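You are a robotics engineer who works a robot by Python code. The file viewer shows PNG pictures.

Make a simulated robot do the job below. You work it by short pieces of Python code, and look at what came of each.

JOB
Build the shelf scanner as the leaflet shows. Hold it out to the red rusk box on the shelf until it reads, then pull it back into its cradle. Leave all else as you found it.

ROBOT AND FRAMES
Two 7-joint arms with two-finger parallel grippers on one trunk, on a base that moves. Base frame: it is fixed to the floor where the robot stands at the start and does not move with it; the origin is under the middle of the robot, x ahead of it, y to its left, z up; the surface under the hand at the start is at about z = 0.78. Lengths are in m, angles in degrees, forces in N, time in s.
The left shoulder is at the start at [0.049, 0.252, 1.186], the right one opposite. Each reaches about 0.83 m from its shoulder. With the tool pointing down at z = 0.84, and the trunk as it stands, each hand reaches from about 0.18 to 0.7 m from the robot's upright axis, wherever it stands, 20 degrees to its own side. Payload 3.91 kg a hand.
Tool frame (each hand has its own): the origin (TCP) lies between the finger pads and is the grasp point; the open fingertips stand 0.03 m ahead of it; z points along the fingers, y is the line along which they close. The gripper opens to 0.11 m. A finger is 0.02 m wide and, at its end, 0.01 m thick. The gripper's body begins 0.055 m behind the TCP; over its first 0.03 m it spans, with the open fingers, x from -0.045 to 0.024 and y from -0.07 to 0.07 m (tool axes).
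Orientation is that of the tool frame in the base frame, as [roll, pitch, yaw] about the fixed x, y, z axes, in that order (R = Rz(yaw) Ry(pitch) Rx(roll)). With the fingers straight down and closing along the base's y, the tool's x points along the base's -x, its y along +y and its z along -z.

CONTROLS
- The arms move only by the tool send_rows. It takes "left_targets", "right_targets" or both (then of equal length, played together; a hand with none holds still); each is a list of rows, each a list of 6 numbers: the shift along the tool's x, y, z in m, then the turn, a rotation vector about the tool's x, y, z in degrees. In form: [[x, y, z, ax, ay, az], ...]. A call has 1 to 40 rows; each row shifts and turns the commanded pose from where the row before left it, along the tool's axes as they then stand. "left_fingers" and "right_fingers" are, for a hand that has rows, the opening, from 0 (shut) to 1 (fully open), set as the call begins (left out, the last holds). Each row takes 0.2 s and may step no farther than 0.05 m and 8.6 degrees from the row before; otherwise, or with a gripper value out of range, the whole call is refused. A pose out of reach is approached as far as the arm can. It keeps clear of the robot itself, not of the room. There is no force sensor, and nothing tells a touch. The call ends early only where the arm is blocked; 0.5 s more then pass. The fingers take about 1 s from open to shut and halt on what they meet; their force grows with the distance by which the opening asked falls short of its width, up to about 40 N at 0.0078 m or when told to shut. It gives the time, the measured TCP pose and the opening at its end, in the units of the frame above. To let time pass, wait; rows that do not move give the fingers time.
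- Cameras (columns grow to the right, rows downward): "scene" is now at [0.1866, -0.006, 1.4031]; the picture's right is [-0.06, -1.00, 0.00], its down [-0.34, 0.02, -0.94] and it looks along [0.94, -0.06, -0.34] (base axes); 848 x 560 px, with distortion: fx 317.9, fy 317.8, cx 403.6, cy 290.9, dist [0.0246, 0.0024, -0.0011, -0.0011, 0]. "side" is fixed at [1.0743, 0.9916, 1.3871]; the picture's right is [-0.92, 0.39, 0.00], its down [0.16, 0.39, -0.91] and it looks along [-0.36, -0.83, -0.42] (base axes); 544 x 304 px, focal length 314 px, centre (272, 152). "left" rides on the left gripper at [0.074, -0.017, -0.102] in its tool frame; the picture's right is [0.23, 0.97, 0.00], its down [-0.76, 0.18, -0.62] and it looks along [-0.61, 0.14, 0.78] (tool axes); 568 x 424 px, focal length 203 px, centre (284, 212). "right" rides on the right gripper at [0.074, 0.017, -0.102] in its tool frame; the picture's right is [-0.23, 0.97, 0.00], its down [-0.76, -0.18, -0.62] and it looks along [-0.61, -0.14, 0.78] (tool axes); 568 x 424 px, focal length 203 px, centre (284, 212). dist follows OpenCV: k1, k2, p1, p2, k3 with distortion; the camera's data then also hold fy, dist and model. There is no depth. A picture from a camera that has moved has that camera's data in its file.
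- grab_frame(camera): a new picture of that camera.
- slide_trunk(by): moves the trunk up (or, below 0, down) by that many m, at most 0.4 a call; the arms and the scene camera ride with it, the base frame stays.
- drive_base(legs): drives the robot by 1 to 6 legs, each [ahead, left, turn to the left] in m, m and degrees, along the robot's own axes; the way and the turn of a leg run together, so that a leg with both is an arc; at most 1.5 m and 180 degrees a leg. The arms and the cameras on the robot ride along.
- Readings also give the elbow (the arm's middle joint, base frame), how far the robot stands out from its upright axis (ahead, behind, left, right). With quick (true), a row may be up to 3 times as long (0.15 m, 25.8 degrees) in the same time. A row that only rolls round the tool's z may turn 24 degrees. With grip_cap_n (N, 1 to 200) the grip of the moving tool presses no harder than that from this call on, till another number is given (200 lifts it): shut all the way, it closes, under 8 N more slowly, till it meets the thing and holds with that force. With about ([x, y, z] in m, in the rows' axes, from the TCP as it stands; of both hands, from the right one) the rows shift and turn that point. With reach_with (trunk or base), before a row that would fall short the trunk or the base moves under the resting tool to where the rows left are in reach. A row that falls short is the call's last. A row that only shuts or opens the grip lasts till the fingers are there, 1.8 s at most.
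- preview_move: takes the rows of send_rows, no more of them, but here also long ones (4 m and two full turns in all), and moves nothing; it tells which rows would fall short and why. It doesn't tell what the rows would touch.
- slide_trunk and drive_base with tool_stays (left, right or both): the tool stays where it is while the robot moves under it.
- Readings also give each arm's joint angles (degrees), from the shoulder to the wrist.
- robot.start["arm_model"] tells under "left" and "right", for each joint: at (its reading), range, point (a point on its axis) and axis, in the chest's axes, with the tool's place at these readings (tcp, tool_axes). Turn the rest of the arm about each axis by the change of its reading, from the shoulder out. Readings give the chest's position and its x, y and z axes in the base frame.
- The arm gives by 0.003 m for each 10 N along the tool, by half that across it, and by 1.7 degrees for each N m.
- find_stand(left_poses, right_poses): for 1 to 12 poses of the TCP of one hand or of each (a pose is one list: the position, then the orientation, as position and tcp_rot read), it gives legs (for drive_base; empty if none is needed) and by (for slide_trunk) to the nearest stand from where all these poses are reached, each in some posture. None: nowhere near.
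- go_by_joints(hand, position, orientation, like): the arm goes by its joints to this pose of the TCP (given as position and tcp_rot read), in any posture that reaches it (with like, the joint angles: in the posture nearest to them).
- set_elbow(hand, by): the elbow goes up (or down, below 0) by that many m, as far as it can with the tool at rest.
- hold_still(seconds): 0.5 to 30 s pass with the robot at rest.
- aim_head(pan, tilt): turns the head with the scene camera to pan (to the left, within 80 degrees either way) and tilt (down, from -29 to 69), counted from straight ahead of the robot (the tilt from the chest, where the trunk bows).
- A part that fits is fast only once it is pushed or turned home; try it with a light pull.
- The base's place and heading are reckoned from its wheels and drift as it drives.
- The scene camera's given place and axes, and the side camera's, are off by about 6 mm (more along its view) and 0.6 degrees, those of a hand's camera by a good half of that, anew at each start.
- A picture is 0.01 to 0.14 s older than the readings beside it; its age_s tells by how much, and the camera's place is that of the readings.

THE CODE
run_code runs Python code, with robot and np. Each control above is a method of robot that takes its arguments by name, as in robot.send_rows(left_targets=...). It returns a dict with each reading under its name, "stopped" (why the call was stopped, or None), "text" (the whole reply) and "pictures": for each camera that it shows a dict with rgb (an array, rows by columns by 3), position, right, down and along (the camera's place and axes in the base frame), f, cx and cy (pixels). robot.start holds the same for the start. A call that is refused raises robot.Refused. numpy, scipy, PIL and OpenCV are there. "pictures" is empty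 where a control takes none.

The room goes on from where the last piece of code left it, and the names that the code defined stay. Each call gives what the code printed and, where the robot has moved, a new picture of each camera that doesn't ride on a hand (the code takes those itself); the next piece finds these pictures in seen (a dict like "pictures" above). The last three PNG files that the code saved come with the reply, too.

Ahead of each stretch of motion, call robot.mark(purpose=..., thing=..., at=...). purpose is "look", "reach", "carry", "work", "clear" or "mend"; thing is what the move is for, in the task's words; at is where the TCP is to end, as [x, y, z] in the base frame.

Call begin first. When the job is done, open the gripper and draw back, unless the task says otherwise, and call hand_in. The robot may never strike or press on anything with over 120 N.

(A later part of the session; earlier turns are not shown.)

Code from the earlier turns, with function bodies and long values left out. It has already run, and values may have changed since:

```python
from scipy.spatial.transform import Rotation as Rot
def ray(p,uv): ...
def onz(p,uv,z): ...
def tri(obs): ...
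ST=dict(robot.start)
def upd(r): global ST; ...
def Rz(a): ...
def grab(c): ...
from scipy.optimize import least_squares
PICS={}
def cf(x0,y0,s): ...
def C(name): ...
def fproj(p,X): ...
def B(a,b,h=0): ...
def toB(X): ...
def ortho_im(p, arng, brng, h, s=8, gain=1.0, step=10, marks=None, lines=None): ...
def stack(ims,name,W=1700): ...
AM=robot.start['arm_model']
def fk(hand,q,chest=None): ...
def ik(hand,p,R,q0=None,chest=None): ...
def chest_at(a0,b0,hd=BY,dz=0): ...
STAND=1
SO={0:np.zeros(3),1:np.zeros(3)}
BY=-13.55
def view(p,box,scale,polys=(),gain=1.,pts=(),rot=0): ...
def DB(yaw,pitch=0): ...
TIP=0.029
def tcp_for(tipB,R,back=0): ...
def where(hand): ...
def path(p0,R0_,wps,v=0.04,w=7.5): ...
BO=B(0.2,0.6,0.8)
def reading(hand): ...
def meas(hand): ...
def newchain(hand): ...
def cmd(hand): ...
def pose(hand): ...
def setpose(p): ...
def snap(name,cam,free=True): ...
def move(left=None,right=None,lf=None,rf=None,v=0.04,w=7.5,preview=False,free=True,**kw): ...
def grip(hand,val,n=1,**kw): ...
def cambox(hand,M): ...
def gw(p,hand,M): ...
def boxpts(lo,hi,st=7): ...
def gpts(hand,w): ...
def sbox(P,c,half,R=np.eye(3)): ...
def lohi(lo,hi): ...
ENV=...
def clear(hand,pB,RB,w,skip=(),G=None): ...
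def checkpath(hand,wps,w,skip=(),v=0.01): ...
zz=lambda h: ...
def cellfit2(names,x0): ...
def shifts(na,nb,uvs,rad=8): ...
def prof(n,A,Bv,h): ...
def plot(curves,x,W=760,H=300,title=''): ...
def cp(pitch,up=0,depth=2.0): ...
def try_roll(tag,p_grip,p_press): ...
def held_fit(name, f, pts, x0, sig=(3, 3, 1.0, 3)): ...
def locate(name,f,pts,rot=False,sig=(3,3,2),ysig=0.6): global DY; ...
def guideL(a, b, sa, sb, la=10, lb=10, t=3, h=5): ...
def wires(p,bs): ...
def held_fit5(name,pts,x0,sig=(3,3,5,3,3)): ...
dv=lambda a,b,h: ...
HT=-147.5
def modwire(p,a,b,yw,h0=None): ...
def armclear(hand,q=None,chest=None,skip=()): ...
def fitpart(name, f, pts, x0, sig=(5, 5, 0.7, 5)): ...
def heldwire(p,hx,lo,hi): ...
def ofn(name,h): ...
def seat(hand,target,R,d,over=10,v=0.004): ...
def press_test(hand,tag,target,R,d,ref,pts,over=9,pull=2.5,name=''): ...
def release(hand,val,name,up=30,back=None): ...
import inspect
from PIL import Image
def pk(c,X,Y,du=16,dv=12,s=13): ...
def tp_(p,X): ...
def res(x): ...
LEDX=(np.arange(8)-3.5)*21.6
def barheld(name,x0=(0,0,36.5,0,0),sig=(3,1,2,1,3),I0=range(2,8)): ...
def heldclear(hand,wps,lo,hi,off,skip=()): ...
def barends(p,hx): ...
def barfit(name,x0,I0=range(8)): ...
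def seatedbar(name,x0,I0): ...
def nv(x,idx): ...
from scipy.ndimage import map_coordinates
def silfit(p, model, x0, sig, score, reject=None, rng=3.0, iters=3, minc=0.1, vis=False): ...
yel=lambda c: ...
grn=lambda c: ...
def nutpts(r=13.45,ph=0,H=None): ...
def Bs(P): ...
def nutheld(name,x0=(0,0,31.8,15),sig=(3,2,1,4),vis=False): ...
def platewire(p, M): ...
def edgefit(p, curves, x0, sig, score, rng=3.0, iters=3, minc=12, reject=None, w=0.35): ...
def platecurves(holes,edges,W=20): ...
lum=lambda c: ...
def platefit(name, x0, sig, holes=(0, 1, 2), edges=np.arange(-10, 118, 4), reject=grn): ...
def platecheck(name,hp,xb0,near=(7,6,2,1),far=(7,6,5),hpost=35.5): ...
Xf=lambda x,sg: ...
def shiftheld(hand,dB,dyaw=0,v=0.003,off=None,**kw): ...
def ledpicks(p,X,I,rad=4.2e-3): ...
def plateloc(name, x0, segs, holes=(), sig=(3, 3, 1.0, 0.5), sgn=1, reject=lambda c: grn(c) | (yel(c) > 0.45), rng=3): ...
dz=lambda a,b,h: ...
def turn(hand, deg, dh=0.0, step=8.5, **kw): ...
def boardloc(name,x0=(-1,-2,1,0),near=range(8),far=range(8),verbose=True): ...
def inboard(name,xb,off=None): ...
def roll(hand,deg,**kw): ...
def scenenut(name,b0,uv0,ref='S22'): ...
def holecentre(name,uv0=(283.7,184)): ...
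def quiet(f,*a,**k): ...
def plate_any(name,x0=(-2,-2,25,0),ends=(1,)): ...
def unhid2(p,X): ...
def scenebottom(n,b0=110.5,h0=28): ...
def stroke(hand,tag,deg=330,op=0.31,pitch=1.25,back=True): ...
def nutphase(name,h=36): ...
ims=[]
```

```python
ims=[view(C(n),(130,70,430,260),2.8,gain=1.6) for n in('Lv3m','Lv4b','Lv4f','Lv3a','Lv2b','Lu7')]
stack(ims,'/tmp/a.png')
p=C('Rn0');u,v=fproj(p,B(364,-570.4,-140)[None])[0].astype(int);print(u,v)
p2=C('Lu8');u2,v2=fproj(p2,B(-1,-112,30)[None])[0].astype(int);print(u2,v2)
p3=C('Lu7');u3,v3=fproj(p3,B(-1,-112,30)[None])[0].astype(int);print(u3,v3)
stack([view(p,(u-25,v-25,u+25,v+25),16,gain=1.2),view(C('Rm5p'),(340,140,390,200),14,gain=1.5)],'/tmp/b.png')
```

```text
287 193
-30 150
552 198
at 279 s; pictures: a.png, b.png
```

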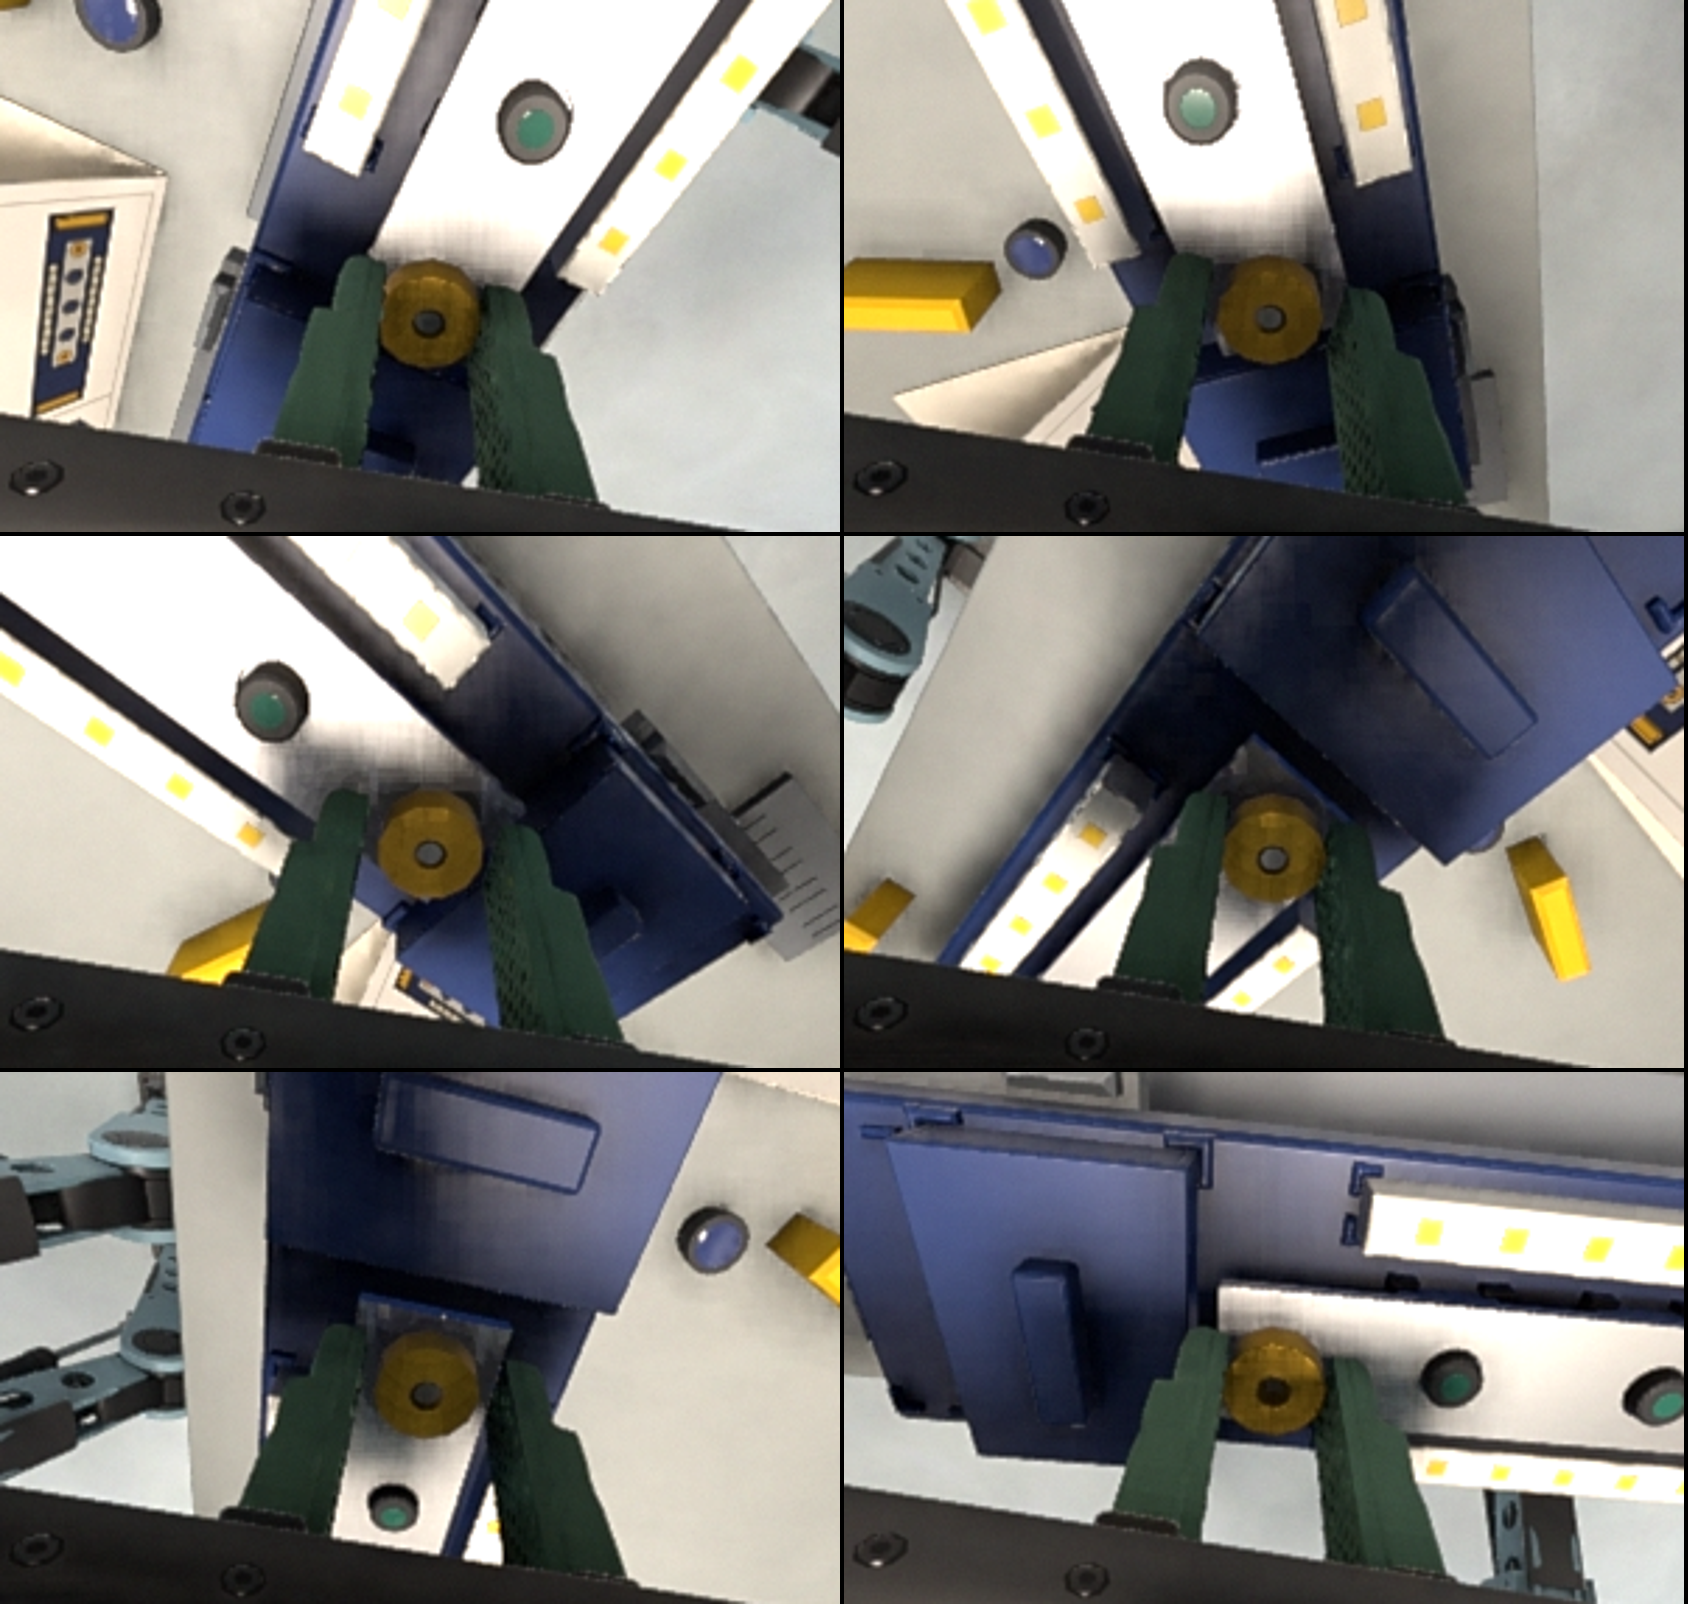

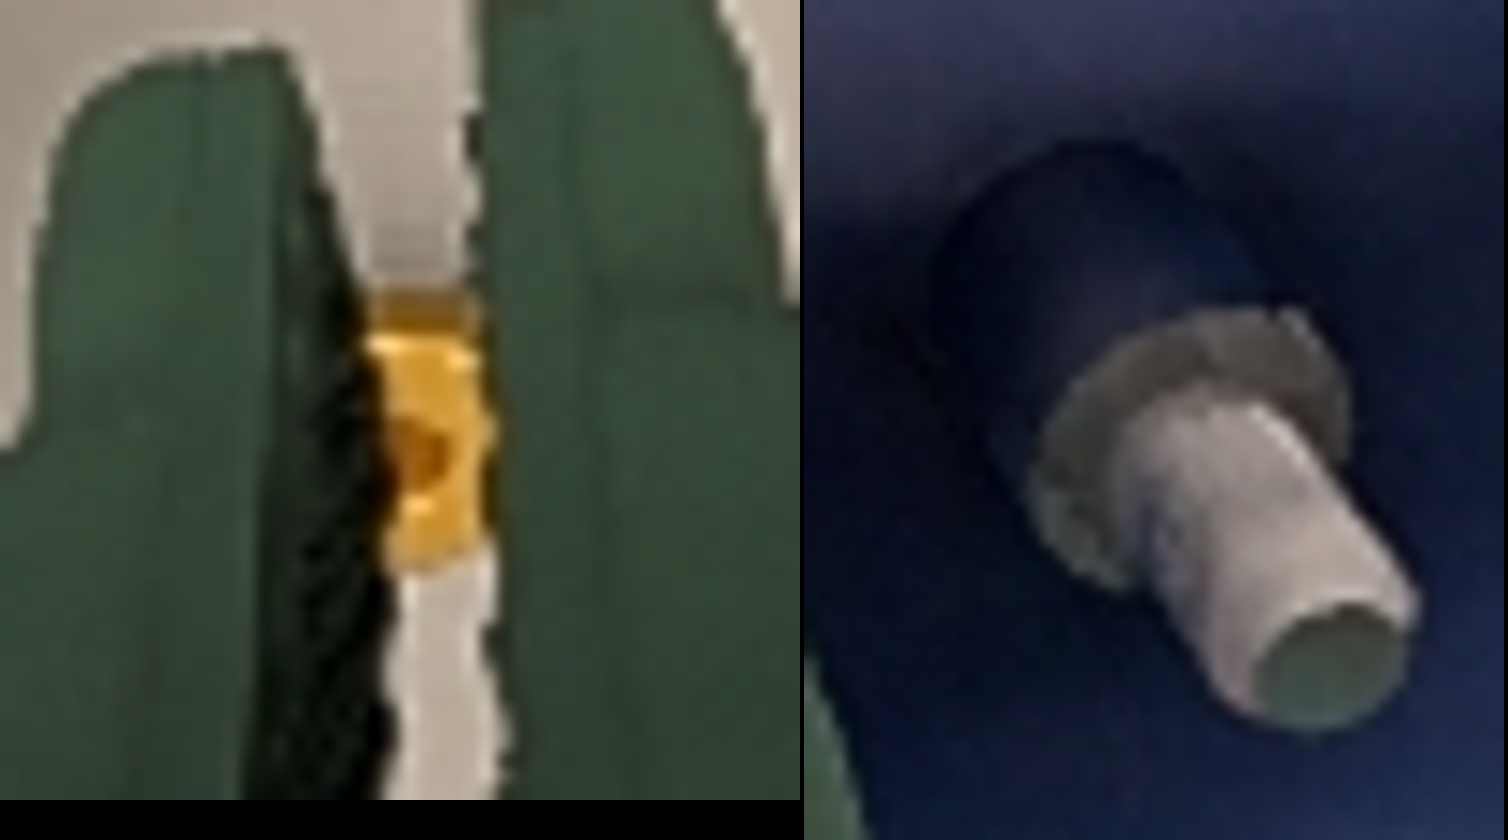

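```python
def boardloc2(name,x0=(-1,-2.5,1,-0.3),verbose=True):
    p=C(name);x=np.array(x0,float);x0=x.copy();G=grn(p['rgb'].astype(float))
    Xf=lambda x,sg:Bs(np.c_[np.full(8,sg*36.15),LEDX,np.full(8,20.)]@Rz(x[3]).T+x[:3])
    for it in range(4):
        ks=[]
        for sg in(-1,1):
            X=Xf(x,sg);uv=fproj(p,X)
            ok=[i for i in range(8) if (X[i]-p['position'])@p['along']>0.03 and 14<uv[i,0]<554 and 14<uv[i,1]<410 and unhid2(p,X[i]+Rz(BY)@[0,0,0.003]) and G[int(uv[i,1])-6:int(uv[i,1])+7,int(uv[i,0])-6:int(uv[i,0])+7].mean()<0.03]
            ks.append(ledpicks(p,X,ok,rad=5.5e-3 if it<2 else 4.5e-3))
        In,If=list(ks[0]),list(ks[1]);uv=np.array(list(ks[0].values())+list(ks[1].values()))
        s=least_squares(lambda x:np.r_[((fproj(p,np.r_[Xf(x,-1)[In],Xf(x,1)[If]])-uv)/0.2).ravel(),(x-x0)/[5,5,3,3]],x,loss='soft_l1');x=s.x
    if verbose: print(name,'board',np.round(x,2),In,If,'med %.2f'%(np.median(np.abs(s.fun[:-4]))*.2))
    return x
def inframe(name,xb):
    # the picture's camera re-expressed so that the board sits at its nominal place
    p=dict(C(name));Z=Rz(-xb[3]);f_=lambda P:BO+Z@(P-B(*xb[:3]))
    p['position']=f_(p['position']);p['R']=Z@p['R'];p['right'],p['down'],p['along']=p['R'].T
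    if 'tcp' in p: p['tcp']=(f_(p['tcp'][0]),Z@p['tcp'][1])
    return p
FR={}
for n in('Lv3a','Lv4b','Lv4f','Lv5a','Lv5b','Lu7','Lu8'): FR[n]=inframe(n,boardloc2(n))
X,r=tri([(FR[n],holecentre(n)) for n in('Lv3a','Lv4b','Lv4f','Lv5a','Lv5b')]);print('nut top',np.round(toB(X),2),r)
for n in('Lv3a','Lv4b','Lv4f','Lv5a','Lv5b'): print(n,'tip',np.round(toB(FR[n]['tcp'][0]+FR[n]['tcp'][1][:,2]*TIP),1))
f=cf(100,80,4.5)
X,r=tri([(FR['Lu7'],f(1116,459)),(FR['Lu8'],f(525,405))]);print('barrel60',np.round(toB(X),2),r)
X,r=tri([(FR['Lu7'],f(1460,489)),(FR['Lu8'],f(135,375))]);print('barrel0',np.round(toB(X),2),r)
X,r=tri([(FR['Lu7'],holecentre('Lu7')),(FR['Lu8'],holecentre('Lu8'))]);print('nut at 180 deg',np.round(toB(X),2),r)
# plate edges: far edge seen from both sides
for h in(24,25,26):
    print(h,[np.round(toB(onz(FR[n],f(*uv),B(0,0,h)[2]))[0],2) for n,uv in(('Lu7',(1620,375)),('Lu8',(0,448)),('Lu7',(1620,572)),('Lu8',(0,222)))])
stack([view(FR['Lu7'],(420,150,460,225),11,gain=1.2),view(FR['Lu8'],(100,115,140,190),11,gain=1.2)],'/tmp/a.png')
```

```text
Lv3a board [-0.33 -1.75  1.61 -0.64] [5, 6, 7] [7] med 0.03
Lv4b board [ 0.51 -2.49  1.08 -0.27] [5, 6, 7] [4, 5, 6, 7] med 0.10
Lv4f board [-1.05 -2.43  1.16 -0.19] [5, 6, 7] [2, 3, 4, 5, 6, 7] med 0.10
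Lv5a board [-1.49 -2.2   1.51 -0.03] [4, 5, 6, 7] [5, 6, 7] med 0.08
Lv5b board [-1.31 -2.19  0.37 -0.14] [5, 6, 7] [4, 5, 6, 7] med 0.09
Lu7 board [-0.94 -2.    1.24 -0.25] [0, 1, 2, 3, 4, 5, 6] [0, 1, 2, 3, 4, 5, 6, 7] med 0.14
Lu8 board [-1.45 -2.79  0.98 -0.16] [1, 2, 3, 4, 5, 6, 7] [0, 1, 2, 3, 4, 5, 6] med 0.08
nut top [ -0.28 110.83  36.04] [array([0.2, 0.1]), array([-0.3, -0. ]), array([-0. , -0.1]), array([0.1, 0.2]), array([ 0.2, -0.1])]
Lv3a tip [  0.1 110.3  26.2]
Lv4b tip [ -0.7 112.   28. ]
Lv4f tip [  0.9 111.5  28. ]
Lv5a tip [ -0.5 111.5  27.2]
Lv5b tip [  0.7 112.4  27.3]
barrel60 [-0.59 60.65 28.65] [array([-0.1, -0. ]), array([-0.1,  0. ])]
barrel0 [-0.34 -0.81 29.38] [array([0.1, 0. ]), array([ 0.1, -0. ])]
nut at 180 deg [ -0.31 110.71  40.36] [array([-0.1, -0. ]), array([-0.1, -0. ])]
24 [np.float64(20.52), np.float64(19.51), np.float64(-18.39), np.float64(-21.14)]
25 [np.float64(20.91), np.float64(18.83), np.float64(-17.74), np.float64(-21.53)]
26 [np.float64(21.29), np.float64(18.15), np.float64(-17.08), np.float64(-21.92)]
at 279 s; pictures: a.png
```

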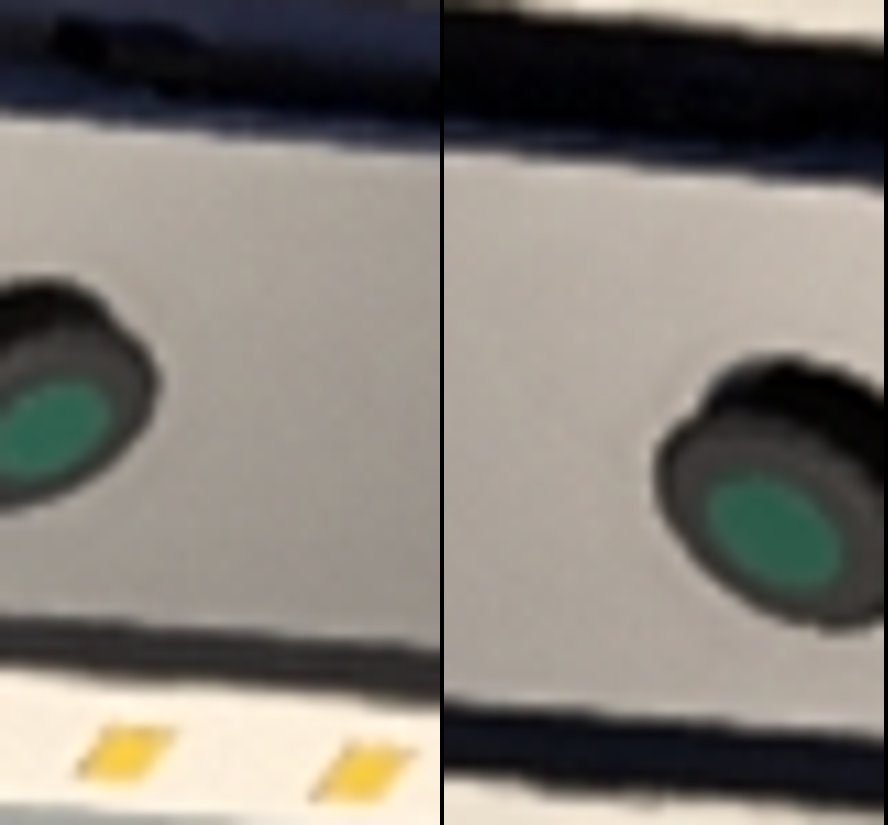

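```python
p0,_=pose('left');robot.mark(purpose='clear',thing='nut',at=(p0+[0,0,0.04]).tolist())
grip('left',0.36)
ENV['nutL']=lohi((-14,95,24),(14,122,37))
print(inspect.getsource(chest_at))
p=C('Rn0');print(toB(onz(p,cf(262,168,16)(418,455),B(0,0,-136)[2])))
Rq=DB(-10)
for dz in(0,-0.06,-0.08,-0.1,-0.12,-0.15):
    ch=chest_at(dz)
    q,e=ik('right',tcp_for((364,-570.4,HT+3),Rq),Rq,[100,30,-85,40,-95,80,-150],ch);print(dz,np.round(toB(ch[0])),np.round(q),round(e,1),armclear('right',q,ch))
print(ST['stands out'] if 'stands out' in ST else ST.keys())
view(grab('side'),(290,0,490,240),5,gain=1.5).save('/tmp/a.png')
```

```text
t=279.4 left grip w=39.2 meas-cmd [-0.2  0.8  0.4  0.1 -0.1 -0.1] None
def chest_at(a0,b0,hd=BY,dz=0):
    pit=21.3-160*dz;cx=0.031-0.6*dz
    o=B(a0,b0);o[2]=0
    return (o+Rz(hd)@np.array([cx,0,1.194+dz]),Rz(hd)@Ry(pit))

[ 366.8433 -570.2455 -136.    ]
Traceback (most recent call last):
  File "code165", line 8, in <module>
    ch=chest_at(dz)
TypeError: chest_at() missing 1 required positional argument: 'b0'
at 279 s; pictures: scene, side
```

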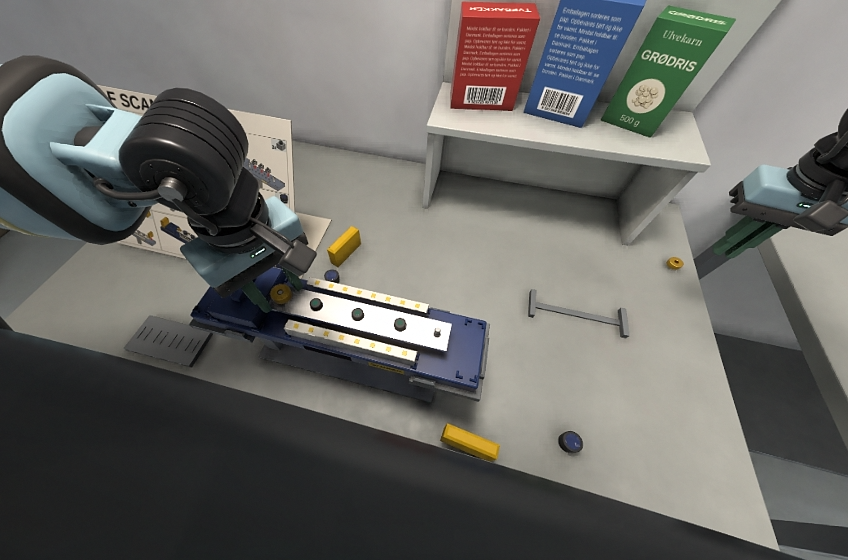

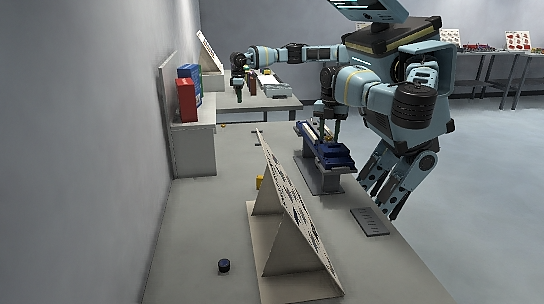

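```python
Rq=DB(-10)
print(np.round(toB(np.array(ST['chest position']))),np.round(toB(chest_at(-350,-130)[0])))
for a0,b0,hd,dz in((-350,-130,0,0),(-350,-130,0,-0.08),(-350,-130,0,-0.1),(-350,-130,0,-0.12),(-350,-130,0,-0.15),(-300,-300,0,0),(-300,-200,0,-0.04),(-350,-130,15,0),(-350,-130,20,0),(-300,-130,15,0),(-310,-250,12,0)):
    ch=chest_at(a0,b0,BY+hd,dz)
    q,e=ik('right',tcp_for((366,-570.4,HT+3),Rq),Rq,[100,30,-85,40,-95,80,-150],ch);print(a0,b0,hd,dz,np.round(toB(ch[0])),np.round(q),round(e,1),armclear('right',q,ch))
print([k for k in ST.keys()]);print(ST.get('stands out'))
view(grab('side'),(290,0,490,240),5,gain=1.5).save('/tmp/a.png')
```

```text
[-318. -128.  262.] [-319. -130.  265.]
-350 -130 0 0 [-319. -130.  265.] [  95.   23.  -92.   17.  -90.   61. -172.] 52.7 (62, 'shelf', 11, array([   5., -484.,  167.]), array([ 295., -544.,   80.]))
-350 -130 0 -0.08 [-271. -130.  185.] [ 115.   28.  -91.   25.  -90.   78. -172.] 13.0 (34, 'shelf', 11, array([  49., -514.,  125.]), array([ 349., -562.,   75.]))
-350 -130 0 -0.1 [-259. -130.  165.] [ 120.   30.  -90.   28.  -90.   82. -172.] 4.8 (33, 'shelf', 11, array([  57., -524.,  114.]), array([ 360., -567.,   75.]))
-350 -130 0 -0.12 [-247. -130.  145.] [ 122.   34.  -80.   34.  -98.   87. -170.] 0.0 (34, 'shelf', 11, array([  59., -542.,   94.]), array([ 366., -570.,   74.]))
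-350 -130 0 -0.15 [-229. -130.  115.] [ 127.   40.  -76.   47. -101.   92. -164.] 0.0 (34, 'shelf', 11, array([  57., -573.,   69.]), array([ 366., -570.,   74.]))
-300 -300 0 0 [-269. -300.  265.] [  94.    7.  -85.   11.  -96.   74. -166.] 0.3 (34, 'shelf', 11, array([  70., -562.,  162.]), array([ 366., -570.,   75.]))
-300 -200 0 -0.04 [-245. -200.  225.] [ 102.   30.  -84.   41.  -97.   79. -160.] 0.0 (34, 'shelf', 11, array([  65., -594.,  139.]), array([ 366., -570.,   74.]))
-350 -130 15 0 [-320. -122.  265.] [  91.   45.  -85.   26.  -90.   68. -172.] 19.7 (33, 'shelf', 11, array([  52., -503.,  168.]), array([ 342., -556.,   77.]))
-350 -130 20 0 [-321. -119.  265.] [  87.   53.  -81.   30.  -90.   70. -172.] 12.3 (31, 'shelf', 11, array([  62., -511.,  169.]), array([ 352., -561.,   76.]))
-300 -130 15 0 [-270. -122.  265.] [  83.   53.  -72.   42.  -97.   74. -168.] 0.0 (34, 'shelf', 11, array([  70., -551.,  161.]), array([ 366., -570.,   74.]))
-310 -250 12 0 [-280. -244.  265.] [  89.   42.  -81.   48.  -98.   75. -152.] 0.0 (34, 'shelf', 11, array([  76., -631.,  160.]), array([ 366., -570.,   74.]))
['stopped', 'text', 'clock', 'left_position', 'left_tcp_rot', 'left_grip_width', 'left_joint angles', 'left_elbow', 'right_position', 'right_tcp_rot', 'right_grip_width', 'right_joint angles', 'right_elbow', 'trunk travel left (down, up)', 'robot x, y, heading', 'stands out', 'chest position', 'chest axes', 'head pan, tilt', 'pictures', 'arm_model', "left joints allow a turn about the tool's z of", "right joints allow a turn about the tool's z of"]
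[0.668, 0.28, 0.593, 0.517]
at 279 s; pictures: a.png
```

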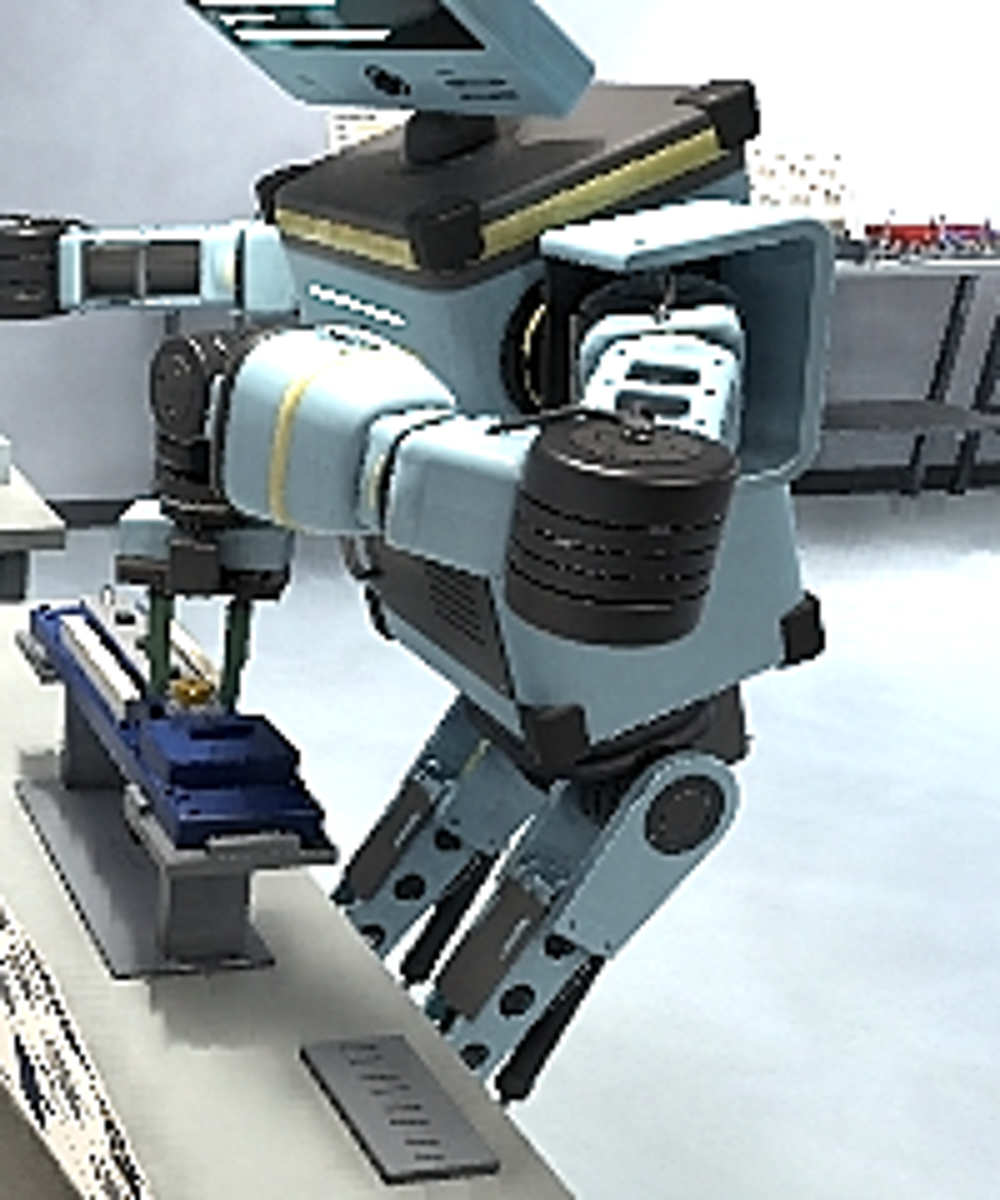

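```python
print(ST["left joints allow a turn about the tool's z of"],ST["right joints allow a turn about the tool's z of"])
ch=chest_at(-350,-128,BY,-0.135)
for tip,yw in(((144,124,-80),20),((130,124,-20),20),((110,124,30),20),((60,330,-20),60)):
    R=DB(yw)
    for c in(None,ch):
        q,e=ik('left',tcp_for(tip,R),R,[105,55,-86,110,-95,90,-70],c);print(tip,np.round(q),round(e,1),armclear('left',q,c),clear('left',toB(tcp_for(tip,R)),Rz(-BY)@R,40,(),gpts('left',40)))
for yw in(-10,-40,-70):
    Rq=DB(yw)
    for tip in((270,-530,0),(366,-570.4,HT+45),(366,-570.4,HT+3)):
        q,e=ik('right',tcp_for(tip,Rq),Rq,[120,35,-88,45,-95,85,-150],ch);print(yw,tip,np.round(q),round(e,1),armclear('right',q,ch),clear('right',toB(tcp_for(tip,Rq)),Rz(-BY)@Rq,40,(),gpts('right',40)))
print(ENV['lens2'])
p=C('Lu4');u,v=fproj(p,B(143.6,124.1,-135)[None])[0].astype(int)
p2=C('Lb3');u2,v2=fproj(p2,B(143.6,124.1,-135)[None])[0].astype(int)
p3=C('Rm0');u3,v3=fproj(p3,B(-53.5,-349.6,-135)[None])[0].astype(int)
stack([view(p,(u-20,v-20,u+20,v+20),13,gain=2),view(p2,(u2-20,v2-20,u2+20,v2+20),13,gain=2),view(p3,(u3-20,v3-20,u3+20,v3+20),13,gain=2),view(C('Lu3'),(415,25,470,70),12,gain=1.6)],'/tmp/a.png')
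```

```text
[120.0, -210.0] [330.0, -10.0]
(144, 124, -80) [  90.   48.  -80.  100. -106.   86. -108.] 0.0 (68, 'rib', 7, array([-66., 348., 167.]), array([144., 124., 139.])) (np.float64(25.6705715843341), 'leaflet', np.str_('motor'))
(144, 124, -80) [112.  53. -61. 121. -94. 107. -96.] 0.0 (30, 'guides', 18, array([-13., 375.,  52.]), array([144., 124., 139.])) (np.float64(25.6705715843341), 'leaflet', np.str_('motor'))
(130, 124, -20) [  93.   50.  -76.  107. -101.   93. -105.] 0.0 (109, 'rib', 7, array([-70., 359., 187.]), array([130., 124., 199.])) (np.float64(51.51272322465576), 'cradleL', np.str_('tip'))
(130, 124, -20) [118.  53. -57. 122. -86. 113. -92.] 0.0 (40, 'guides', 18, array([ -4., 373.,  77.]), array([130., 124., 199.])) (np.float64(51.51272322465576), 'cradleL', np.str_('tip'))
(110, 124, 30) [  96.   52.  -71.  112.  -97.   99. -102.] 0.0 (144, 'rib', 7, array([-75., 367., 202.]), array([110., 124., 249.])) (np.float64(45.87962009069584), 'cells', np.str_('tip'))
(110, 124, 30) [128.  53. -58. 123. -76. 115. -88.] 0.0 (60, 'cells', 17, array([ -4., 376., 113.]), array([110., 124., 249.])) (np.float64(45.87962009069584), 'cells', np.str_('tip'))
(60, 330, -20) [  58.   78.  -40.  110. -100.   91.  -93.] 0.0 (168, 'leaflet', 11, array([-226.,  445.,  200.]), array([ 60., 330., 199.])) (np.float64(59.67948882361228), 'cradleL', np.str_('tip'))
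(60, 330, -20) [ 59. 112. -14. 123. -70.  81. -95.] 0.0 (137, 'cells', 12, array([-228.,  435.,  239.]), array([ 60., 330., 199.])) (np.float64(59.67948882361228), 'cradleL', np.str_('tip'))
-10 (270, -530, 0) [ 127.   53.  -62.   81.  -98.  112. -144.] 0.0 (151, 'shelf', 11, array([  -0., -629.,  107.]), array([ 270., -530.,  219.])) (np.float64(72.74445996103455), 'shelf', np.str_('motor'))
-10 (366, -570.4, -102.5) [ 129.   38.  -78.   42.  -99.   94. -166.] 0.0 (48, 'shelf', 11, array([  58., -560.,  101.]), array([ 366., -570.,  116.])) (np.float64(33.041190232768336), 'shelfR', np.str_('body'))
-10 (366, -570.4, -144.5) [ 125.   37.  -78.   41. -100.   90. -167.] 0.0 (34, 'shelf', 11, array([  58., -557.,   82.]), array([ 366., -570.,   74.])) (np.float64(26.231366853814812), 'shelf', np.str_('drum'))
-40 (270, -530, 0) [ 127.   53.  -62.   81.  -98.  112. -114.] 0.0 (151, 'shelf', 11, array([  -0., -628.,  107.]), array([ 270., -530.,  219.])) (np.float64(66.5406889363603), 'shelf', np.str_('body'))
-40 (366, -570.4, -102.5) [ 128.   38.  -77.   42. -100.   94. -137.] 0.0 (48, 'shelf', 11, array([  58., -560.,  101.]), array([ 366., -570.,  116.])) (np.float64(30.66076492798179), 'shelfR', np.str_('body'))
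-40 (366, -570.4, -144.5) [ 125.   37.  -78.   41. -100.   90. -137.] 0.0 (34, 'shelf', 11, array([  58., -557.,   81.]), array([ 366., -570.,   74.])) (np.float64(26.231366853814812), 'shelf', np.str_('drum'))
-70 (270, -530, 0) [127.  53. -62.  81. -98. 112. -84.] 0.0 (151, 'shelf', 11, array([   0., -628.,  106.]), array([ 270., -530.,  219.])) (np.float64(68.96795508800378), 'shelf', np.str_('body'))
-70 (366, -570.4, -102.5) [ 128.   38.  -77.   42. -100.   94. -107.] 0.0 (48, 'shelf', 11, array([  58., -559.,  100.]), array([ 366., -570.,  116.])) (np.float64(17.2020757135233), 'shelf', np.str_('cam'))
-70 (366, -570.4, -144.5) [ 124.   37.  -77.   41. -100.   90. -107.] 0.0 (34, 'shelf', 11, array([  58., -557.,   81.]), array([ 366., -570.,   74.])) (np.float64(26.231366853814812), 'shelf', np.str_('drum'))
(array([ 140.,  122., -134.]), array([14., 14., 11.]), array([[1., 0., 0.],
       [0., 1., 0.],
       [0., 0., 1.]]))
at 279 s; pictures: a.png
```

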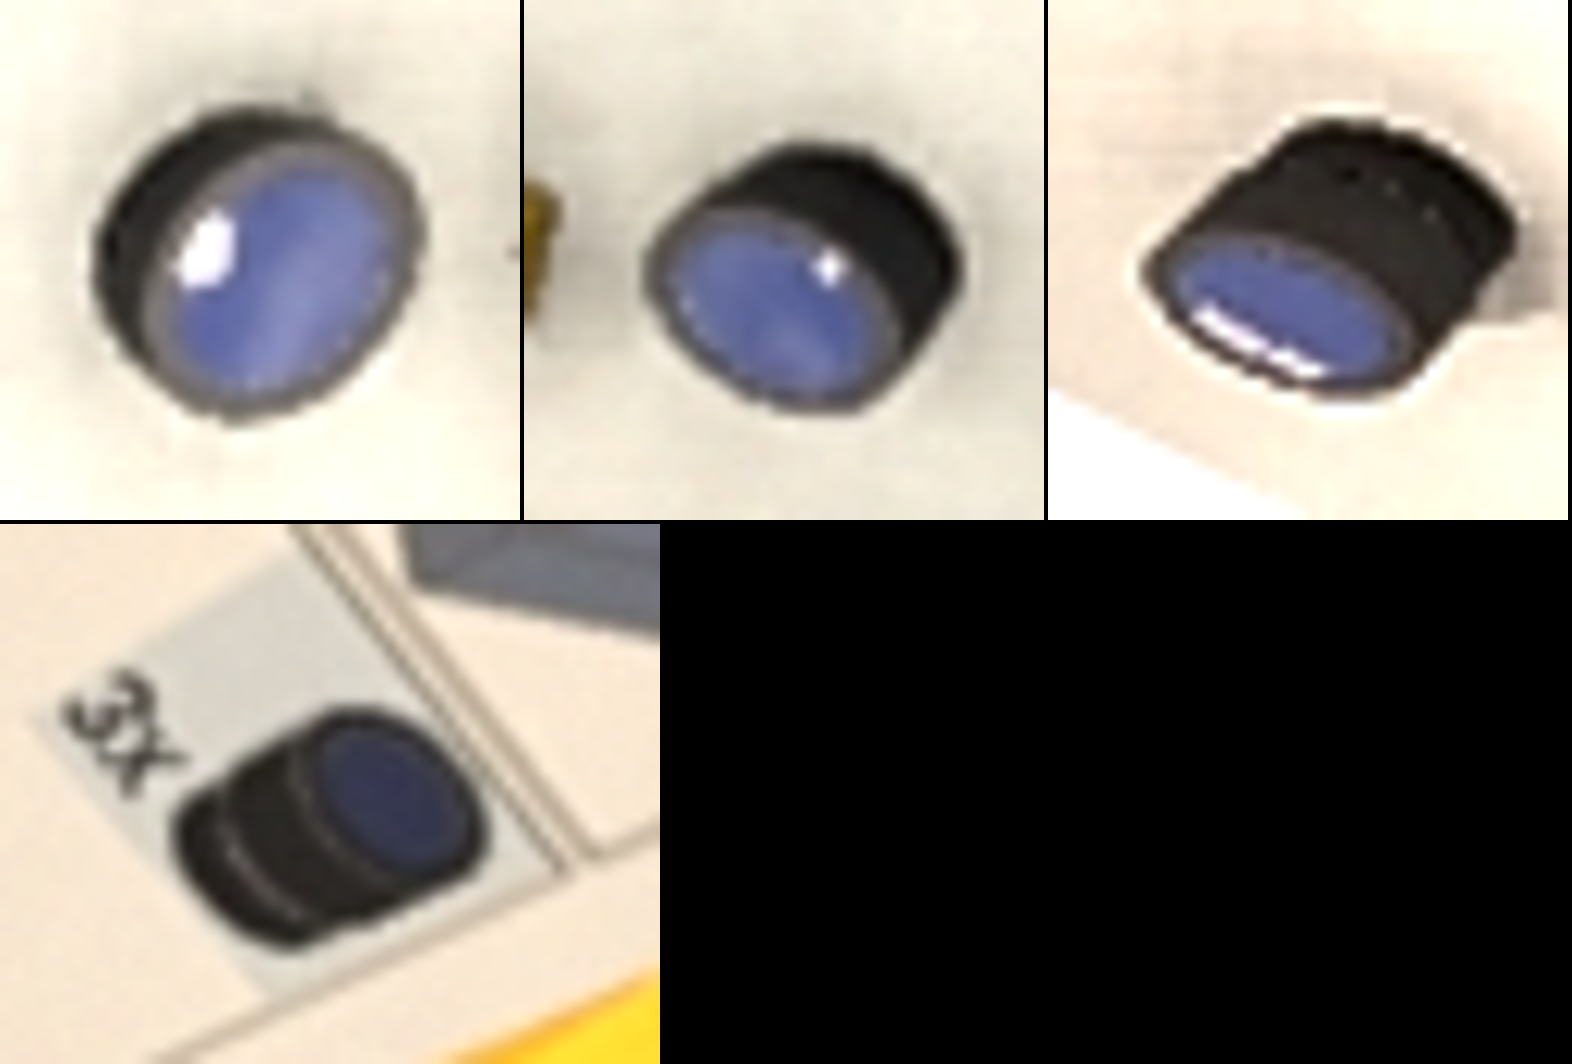

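```python
snap('D20','side');p=C('D20');f=cf(290,0,5)
def onb(p,uv,b):
    r=ray(p,uv)[0];o=toB(np.array(p['position']));dv=Rz(-BY)@r;return o+dv*(b-o[1])/dv[1]
for nm,uv,b in(('chest low corner',(520,720),20),('chest top corner',(412,240),40),('thigh top',(545,795),-40),('thigh mid',(470,930),-40),('thigh low',(420,1005),-40),('right thigh top',(462,692),-220),('right thigh low',(335,895),-220),('belly',(505,590),20)):
    print(nm,np.round(onb(p,f(*uv),b)))
print([n for n in PICS])
ims=[Image.fromarray(np.clip(C(n)['rgb']*1.3,0,255).astype(np.uint8)) for n in('Rm1','Rp0','Rn0','Lc3','Rp5','Lu4')]
stack(ims,'/tmp/a.png',W=1720)
```

```text
chest low corner [-314.   20.  -50.]
chest top corner [-159.   40.  327.]
thigh top [-388.  -40. -153.]
thigh mid [-338.  -40. -285.]
thigh low [-301.  -40. -362.]
right thigh top [-398. -220. -129.]
right thigh low [-293. -220. -346.]
belly [-282.   20.   62.]
['S0', 'S1', 'SD', 'L0', 'R0', 'L1', 'R1', 'SD1', 'S2', 'L2', 'R2', 'L3', 'L4', 'L5', 'L6', 'L7', 'L8', 'L9', 'L10', 'L11', 'S3', 'SD2', 'L12', 'Lc1', 'Lh1', 'Lp1', 'Lq1', 'L13', 'Lc2', 'Lh2', 'Lp2', 'Lq2', 'L14', 'Lc3', 'Lh3', 'SD3', 'S4', 'Lf1', 'SD4', 'Lf2', 'SD5', 'Lf3', 'Lf4', 'Lh3b', 'Lh3old', 'Lp3', 'Lq3', 'Lr3', 'Lp3b', 'Lq3b', 'Ls0', 'Ls1', 'Ls2', 'Ls3', 'Ls4', 'Ls5', 'Ls6', 'Ls7', 'Ls8', 'Lt0', 'Lt1', 'Lt2', 'Lt3', 'Lt4', 'Lt5', 'Lt6', 'Lt7', 'Lup', 'Luq', 'Lv0', 'Lv1', 'Lw0', 'Lw1', 'Lw2', 'Ld0', 'Ld1', 'Ld2', 'S5', 'SD6', 'Ld3', 'Ld4', 'Ld5', 'Ld6', 'Lm0', 'SD7', 'Lm1', 'Lm2', 'Lm3', 'S6', 'Lm4', 'Lm5p', 'Lm5q', 'Lm6', 'Lm7', 'Ln0', 'Ln1', 'Ln2', 'Ln3p', 'Lb0', 'Rm0', 'Rm1', 'Rm2', 'Rm3', 'Rm4', 'Rm5p', 'Rp0', 'S20', 'Lb1', 'Lb2', 'Lb3', 'Lb4', 'Lb5', 'Lc0', 'Lc4', 'Lu0', 'Lu1', 'Lu2', 'Lu3', 'S21', 'Rp1', 'Rp2', 'Rp3', 'Rp4', 'Rp5', 'Rp6', 'Rp7', 'Rp8', 'Rp9', 'Rn0',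 'S22', 'Lu4', 'Lu5', 'Lu6', 'S23', 'Lu7', 'S24', 'Lu8', 'S25', 'Lu9', 'Lu10', 'S26', 'Lu11', 'Lu12', 'S27', 'Lu13', 'Lu14', 'S28', 'Lv1a', 'Lv1b', 'Lv1s', 'Lv2a', 'Lv2b', 'Lv2s', 'Lv3m', 'Lv3a', 'S29', 'Lv4b', 'S30', 'Lv4c', 'Lv4d', 'S31', 'Lv4e', 'S32', 'Lv4f', 'Lv5a', 'Lv5b', 'S33', 'D20']
at 279 s; pictures: a.png
```

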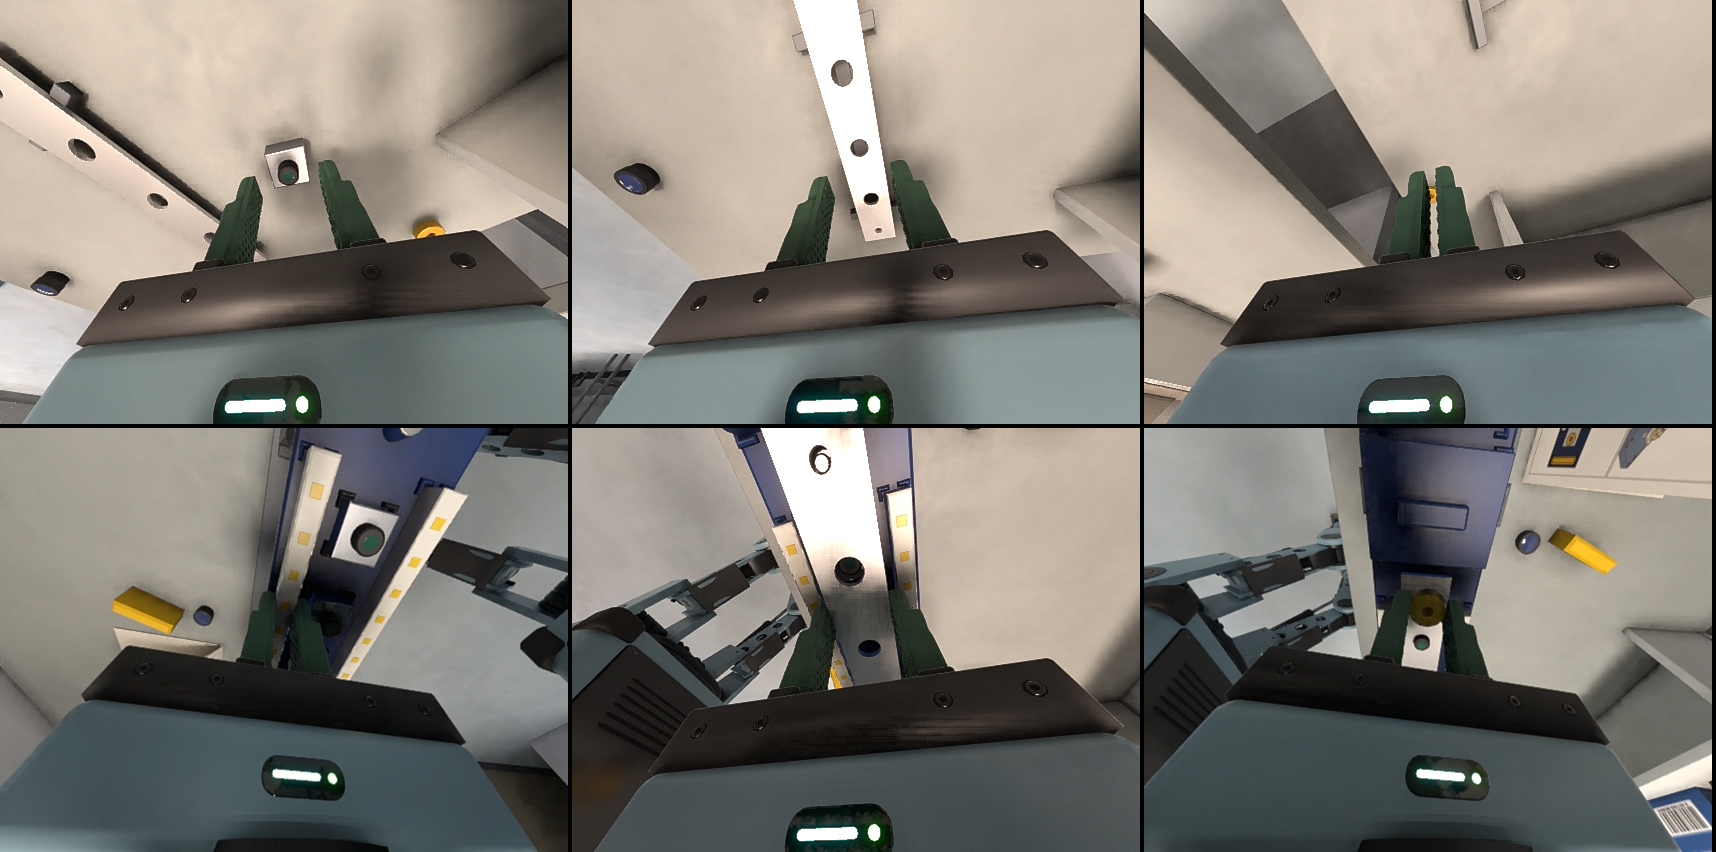

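```python
ENV['lens2']=lohi((128,109,HT),(159,140,-126))
p0=where('left')[0];R=pose('left')[1];R2=DB(255)
wL=[(tcp_for((p0[0],p0[1],55),R),R,0.015),(tcp_for((45,114,75),DB(110)),DB(110)),(tcp_for((110,120,55),DB(185)),DB(185)),(tcp_for((138,122,-5),DB(240)),DB(240)),(tcp_for((143.6,124,-65),R2),R2,0.025)]
def checkpath2(hand,wps,wmm,skip=(),v=0.04,w=7.5):
    p,R=pose(hand);G=gpts(hand,wmm);out=[clear(hand,toB(q),Rz(-BY)@Q,wmm,skip,G) for q,Q in path(p,R,wps,v,w)]
    i=int(np.argmin([o[0] for o in out]));print('least room %.1f'%out[i][0],out[i][1],out[i][2],'row',i,'of',len(out),[int(o[0]) for o in out])
checkpath2('left',wL,40,skip=('nutL',),w=16)
move(left=wL,preview=True,w=8.4)
ch=chest_at(-310,-250,BY+12,0)
for hand,tip,yw,seed in(('left',(143.6,124,-65),255,[90,48,-80,100,-100,86,120]),('left',(143.6,124,-142),255,[90,48,-80,100,-100,86,120]),('left',(0,60,28),262,[100,55,-80,130,-95,90,150]),('right',(270,-530,0),-10,[100,45,-85,80,-95,90,-150]),('right',(366,-570,HT+3),-20,[90,42,-85,50,-95,80,-150]),('right',(0,-110,28),70,[105,5,-88,100,-95,90,-150]),('right',(-53,-350,-142),0,[90,50,-88,130,-95,70,-50])):
    R_=DB(yw);q,e=ik(hand,tcp_for(tip,R_),R_,seed,ch);print(hand,tip,np.round(q),round(e,1),armclear(hand,q,ch))
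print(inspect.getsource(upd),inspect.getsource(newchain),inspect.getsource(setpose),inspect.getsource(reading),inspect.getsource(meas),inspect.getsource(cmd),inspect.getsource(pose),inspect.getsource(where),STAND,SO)
```

```text
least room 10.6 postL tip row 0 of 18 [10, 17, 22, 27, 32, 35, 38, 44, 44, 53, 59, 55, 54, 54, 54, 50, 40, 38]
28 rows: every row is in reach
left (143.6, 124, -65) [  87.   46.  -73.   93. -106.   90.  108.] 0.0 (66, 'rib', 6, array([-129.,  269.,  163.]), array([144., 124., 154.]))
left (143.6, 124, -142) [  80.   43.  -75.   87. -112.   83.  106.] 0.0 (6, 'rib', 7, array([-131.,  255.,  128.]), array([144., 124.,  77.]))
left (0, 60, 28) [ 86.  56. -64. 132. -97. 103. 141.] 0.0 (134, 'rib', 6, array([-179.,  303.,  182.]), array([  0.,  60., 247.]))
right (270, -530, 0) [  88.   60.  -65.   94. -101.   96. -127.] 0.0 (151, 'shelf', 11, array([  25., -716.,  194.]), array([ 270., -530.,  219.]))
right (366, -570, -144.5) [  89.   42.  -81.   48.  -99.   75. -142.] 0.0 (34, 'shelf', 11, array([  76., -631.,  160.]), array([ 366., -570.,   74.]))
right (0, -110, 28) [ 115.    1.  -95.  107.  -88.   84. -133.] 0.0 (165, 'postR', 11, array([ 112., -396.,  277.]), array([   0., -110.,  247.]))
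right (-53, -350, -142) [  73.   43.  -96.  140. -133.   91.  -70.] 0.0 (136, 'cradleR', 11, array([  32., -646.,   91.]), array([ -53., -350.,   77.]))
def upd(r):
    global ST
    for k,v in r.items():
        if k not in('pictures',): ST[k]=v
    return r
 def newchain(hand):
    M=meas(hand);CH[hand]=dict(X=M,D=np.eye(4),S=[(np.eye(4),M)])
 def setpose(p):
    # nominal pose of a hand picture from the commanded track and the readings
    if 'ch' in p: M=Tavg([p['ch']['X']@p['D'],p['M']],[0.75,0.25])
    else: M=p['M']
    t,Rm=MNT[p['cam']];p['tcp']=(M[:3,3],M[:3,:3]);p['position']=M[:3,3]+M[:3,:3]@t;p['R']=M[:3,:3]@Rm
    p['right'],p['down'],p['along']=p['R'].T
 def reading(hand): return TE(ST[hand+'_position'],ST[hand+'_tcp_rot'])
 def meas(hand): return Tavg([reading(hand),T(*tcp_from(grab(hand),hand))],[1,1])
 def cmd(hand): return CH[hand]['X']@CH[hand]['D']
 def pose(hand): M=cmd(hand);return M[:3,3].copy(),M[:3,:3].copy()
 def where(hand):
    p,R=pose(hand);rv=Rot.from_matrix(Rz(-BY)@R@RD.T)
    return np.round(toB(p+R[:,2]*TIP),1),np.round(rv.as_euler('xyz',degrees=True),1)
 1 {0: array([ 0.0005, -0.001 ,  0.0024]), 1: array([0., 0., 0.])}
at 279 s; pictures: scene, side
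```

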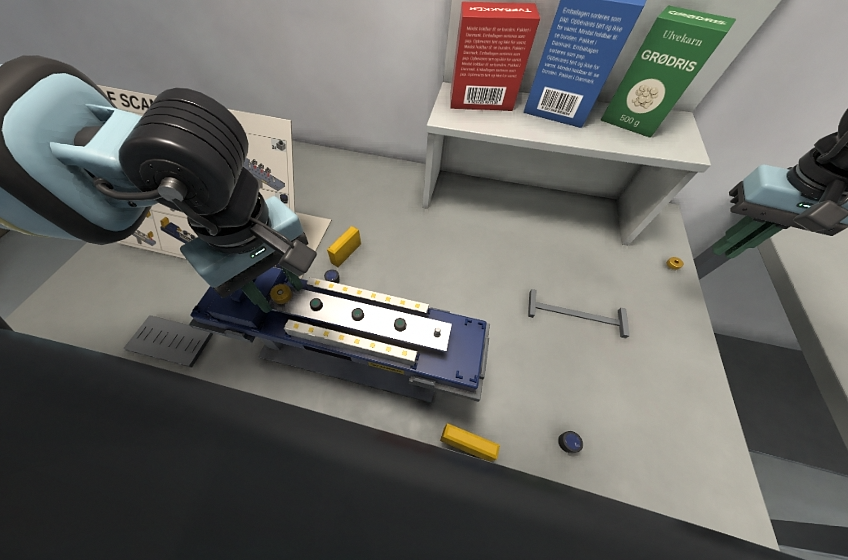

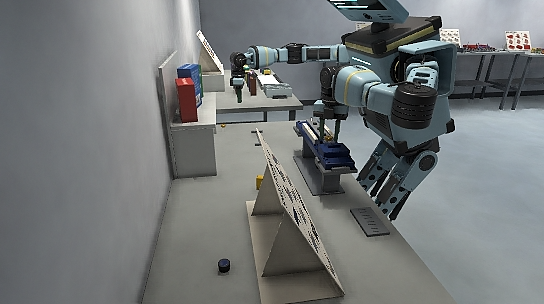

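```python
def ikel(hand,p,R,eh,seed,chest=None):
    # posture with the elbow at height eh (board mm)
    q,e=ik(hand,p,R,seed,chest)
    def res(q):
        P,Q,el=fk(hand,q,chest);return np.r_[(P-p)*1000,Rot.from_matrix(Q.T@R).as_rotvec()*300,(toB(el)[2]-eh)*0.2]
    rg=np.array(AM[hand]['range']);s=least_squares(res,np.clip(q,rg[:,0]+.1,rg[:,1]-.1),bounds=(rg[:,0],rg[:,1]));return s.x,np.linalg.norm(s.fun[:6])
R_=DB(255)
for eh in(140,160,180,220):
    q,e=ikel('left',tcp_for((143.6,124,-140),R_),R_,eh,[90,48,-80,100,-100,86,120]);print(eh,np.round(q),round(e,1),armclear('left',q))
print({k:ENV[k][:2] for k in('rib','cells','board','guides')})
```

```text
140 [  84.   46.  -81.   96. -111.   81.  126.] 0.0 (24, 'cells', 7, array([-69., 339., 140.]), array([144., 124.,  79.]))
160 [  90.   46.  -89.   96. -107.   76.  127.] 0.0 (32, 'cells', 7, array([-61., 340., 160.]), array([144., 124.,  79.]))
180 [  95.   46.  -98.   96. -104.   72.  128.] 0.0 (38, 'cells', 8, array([-53., 339., 180.]), array([144., 124.,  79.]))
220 [ 107.   43. -114.   96.  -97.   63.  130.] 0.0 (49, 'cells', 8, array([-37., 330., 220.]), array([144., 124.,  79.]))
{'rib': (array([  0. , 167.5,  17.5]), array([23. ,  7.5, 17.5])), 'cells': (array([  0. , 167.5,  11. ]), array([45. , 34.5, 11. ])), 'board': (array([  0. ,  30.5, -12.5]), array([ 48. , 206.5,  13.5])), 'guides': (array([ 0. , 31. ,  2.5]), array([ 47. , 205. ,   2.5]))}
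at 279 s; pictures: none, as the robot has not moved
```

```python
robot.mark(purpose='reach',thing='lens',at=tcp_for((143.6,124,-140),R2).tolist())
wL[-1]=(tcp_for((143.6,124,-85),R2),R2,0.028)
move(left=wL,w=14,quick=True)
snap('Le0','left');p=C('Le0');print(armclear('left'))
u,v=fproj(p,B(143.6,124.1,-135)[None])[0].astype(int);bx=(u-30,v-30,u+30,v+30);print(bx)
view(p,bx,14,gain=2).save('/tmp/a.png')
```

```text
t=283.7 left tip [143.6 124.  -85. ] [   0.    0. -105.] meas-cmd [-0.8  0.3  1.2  0.  -0.2 -0.1] w=39.2 q [94, 48, -86, 101, -104, 83, 128]
(71, 'rib', 7, array([-61., 349., 181.]), array([143., 123., 135.]))
(np.int64(253), np.int64(122), np.int64(313), np.int64(182))
at 284 s; pictures: scene, side, a.png
```

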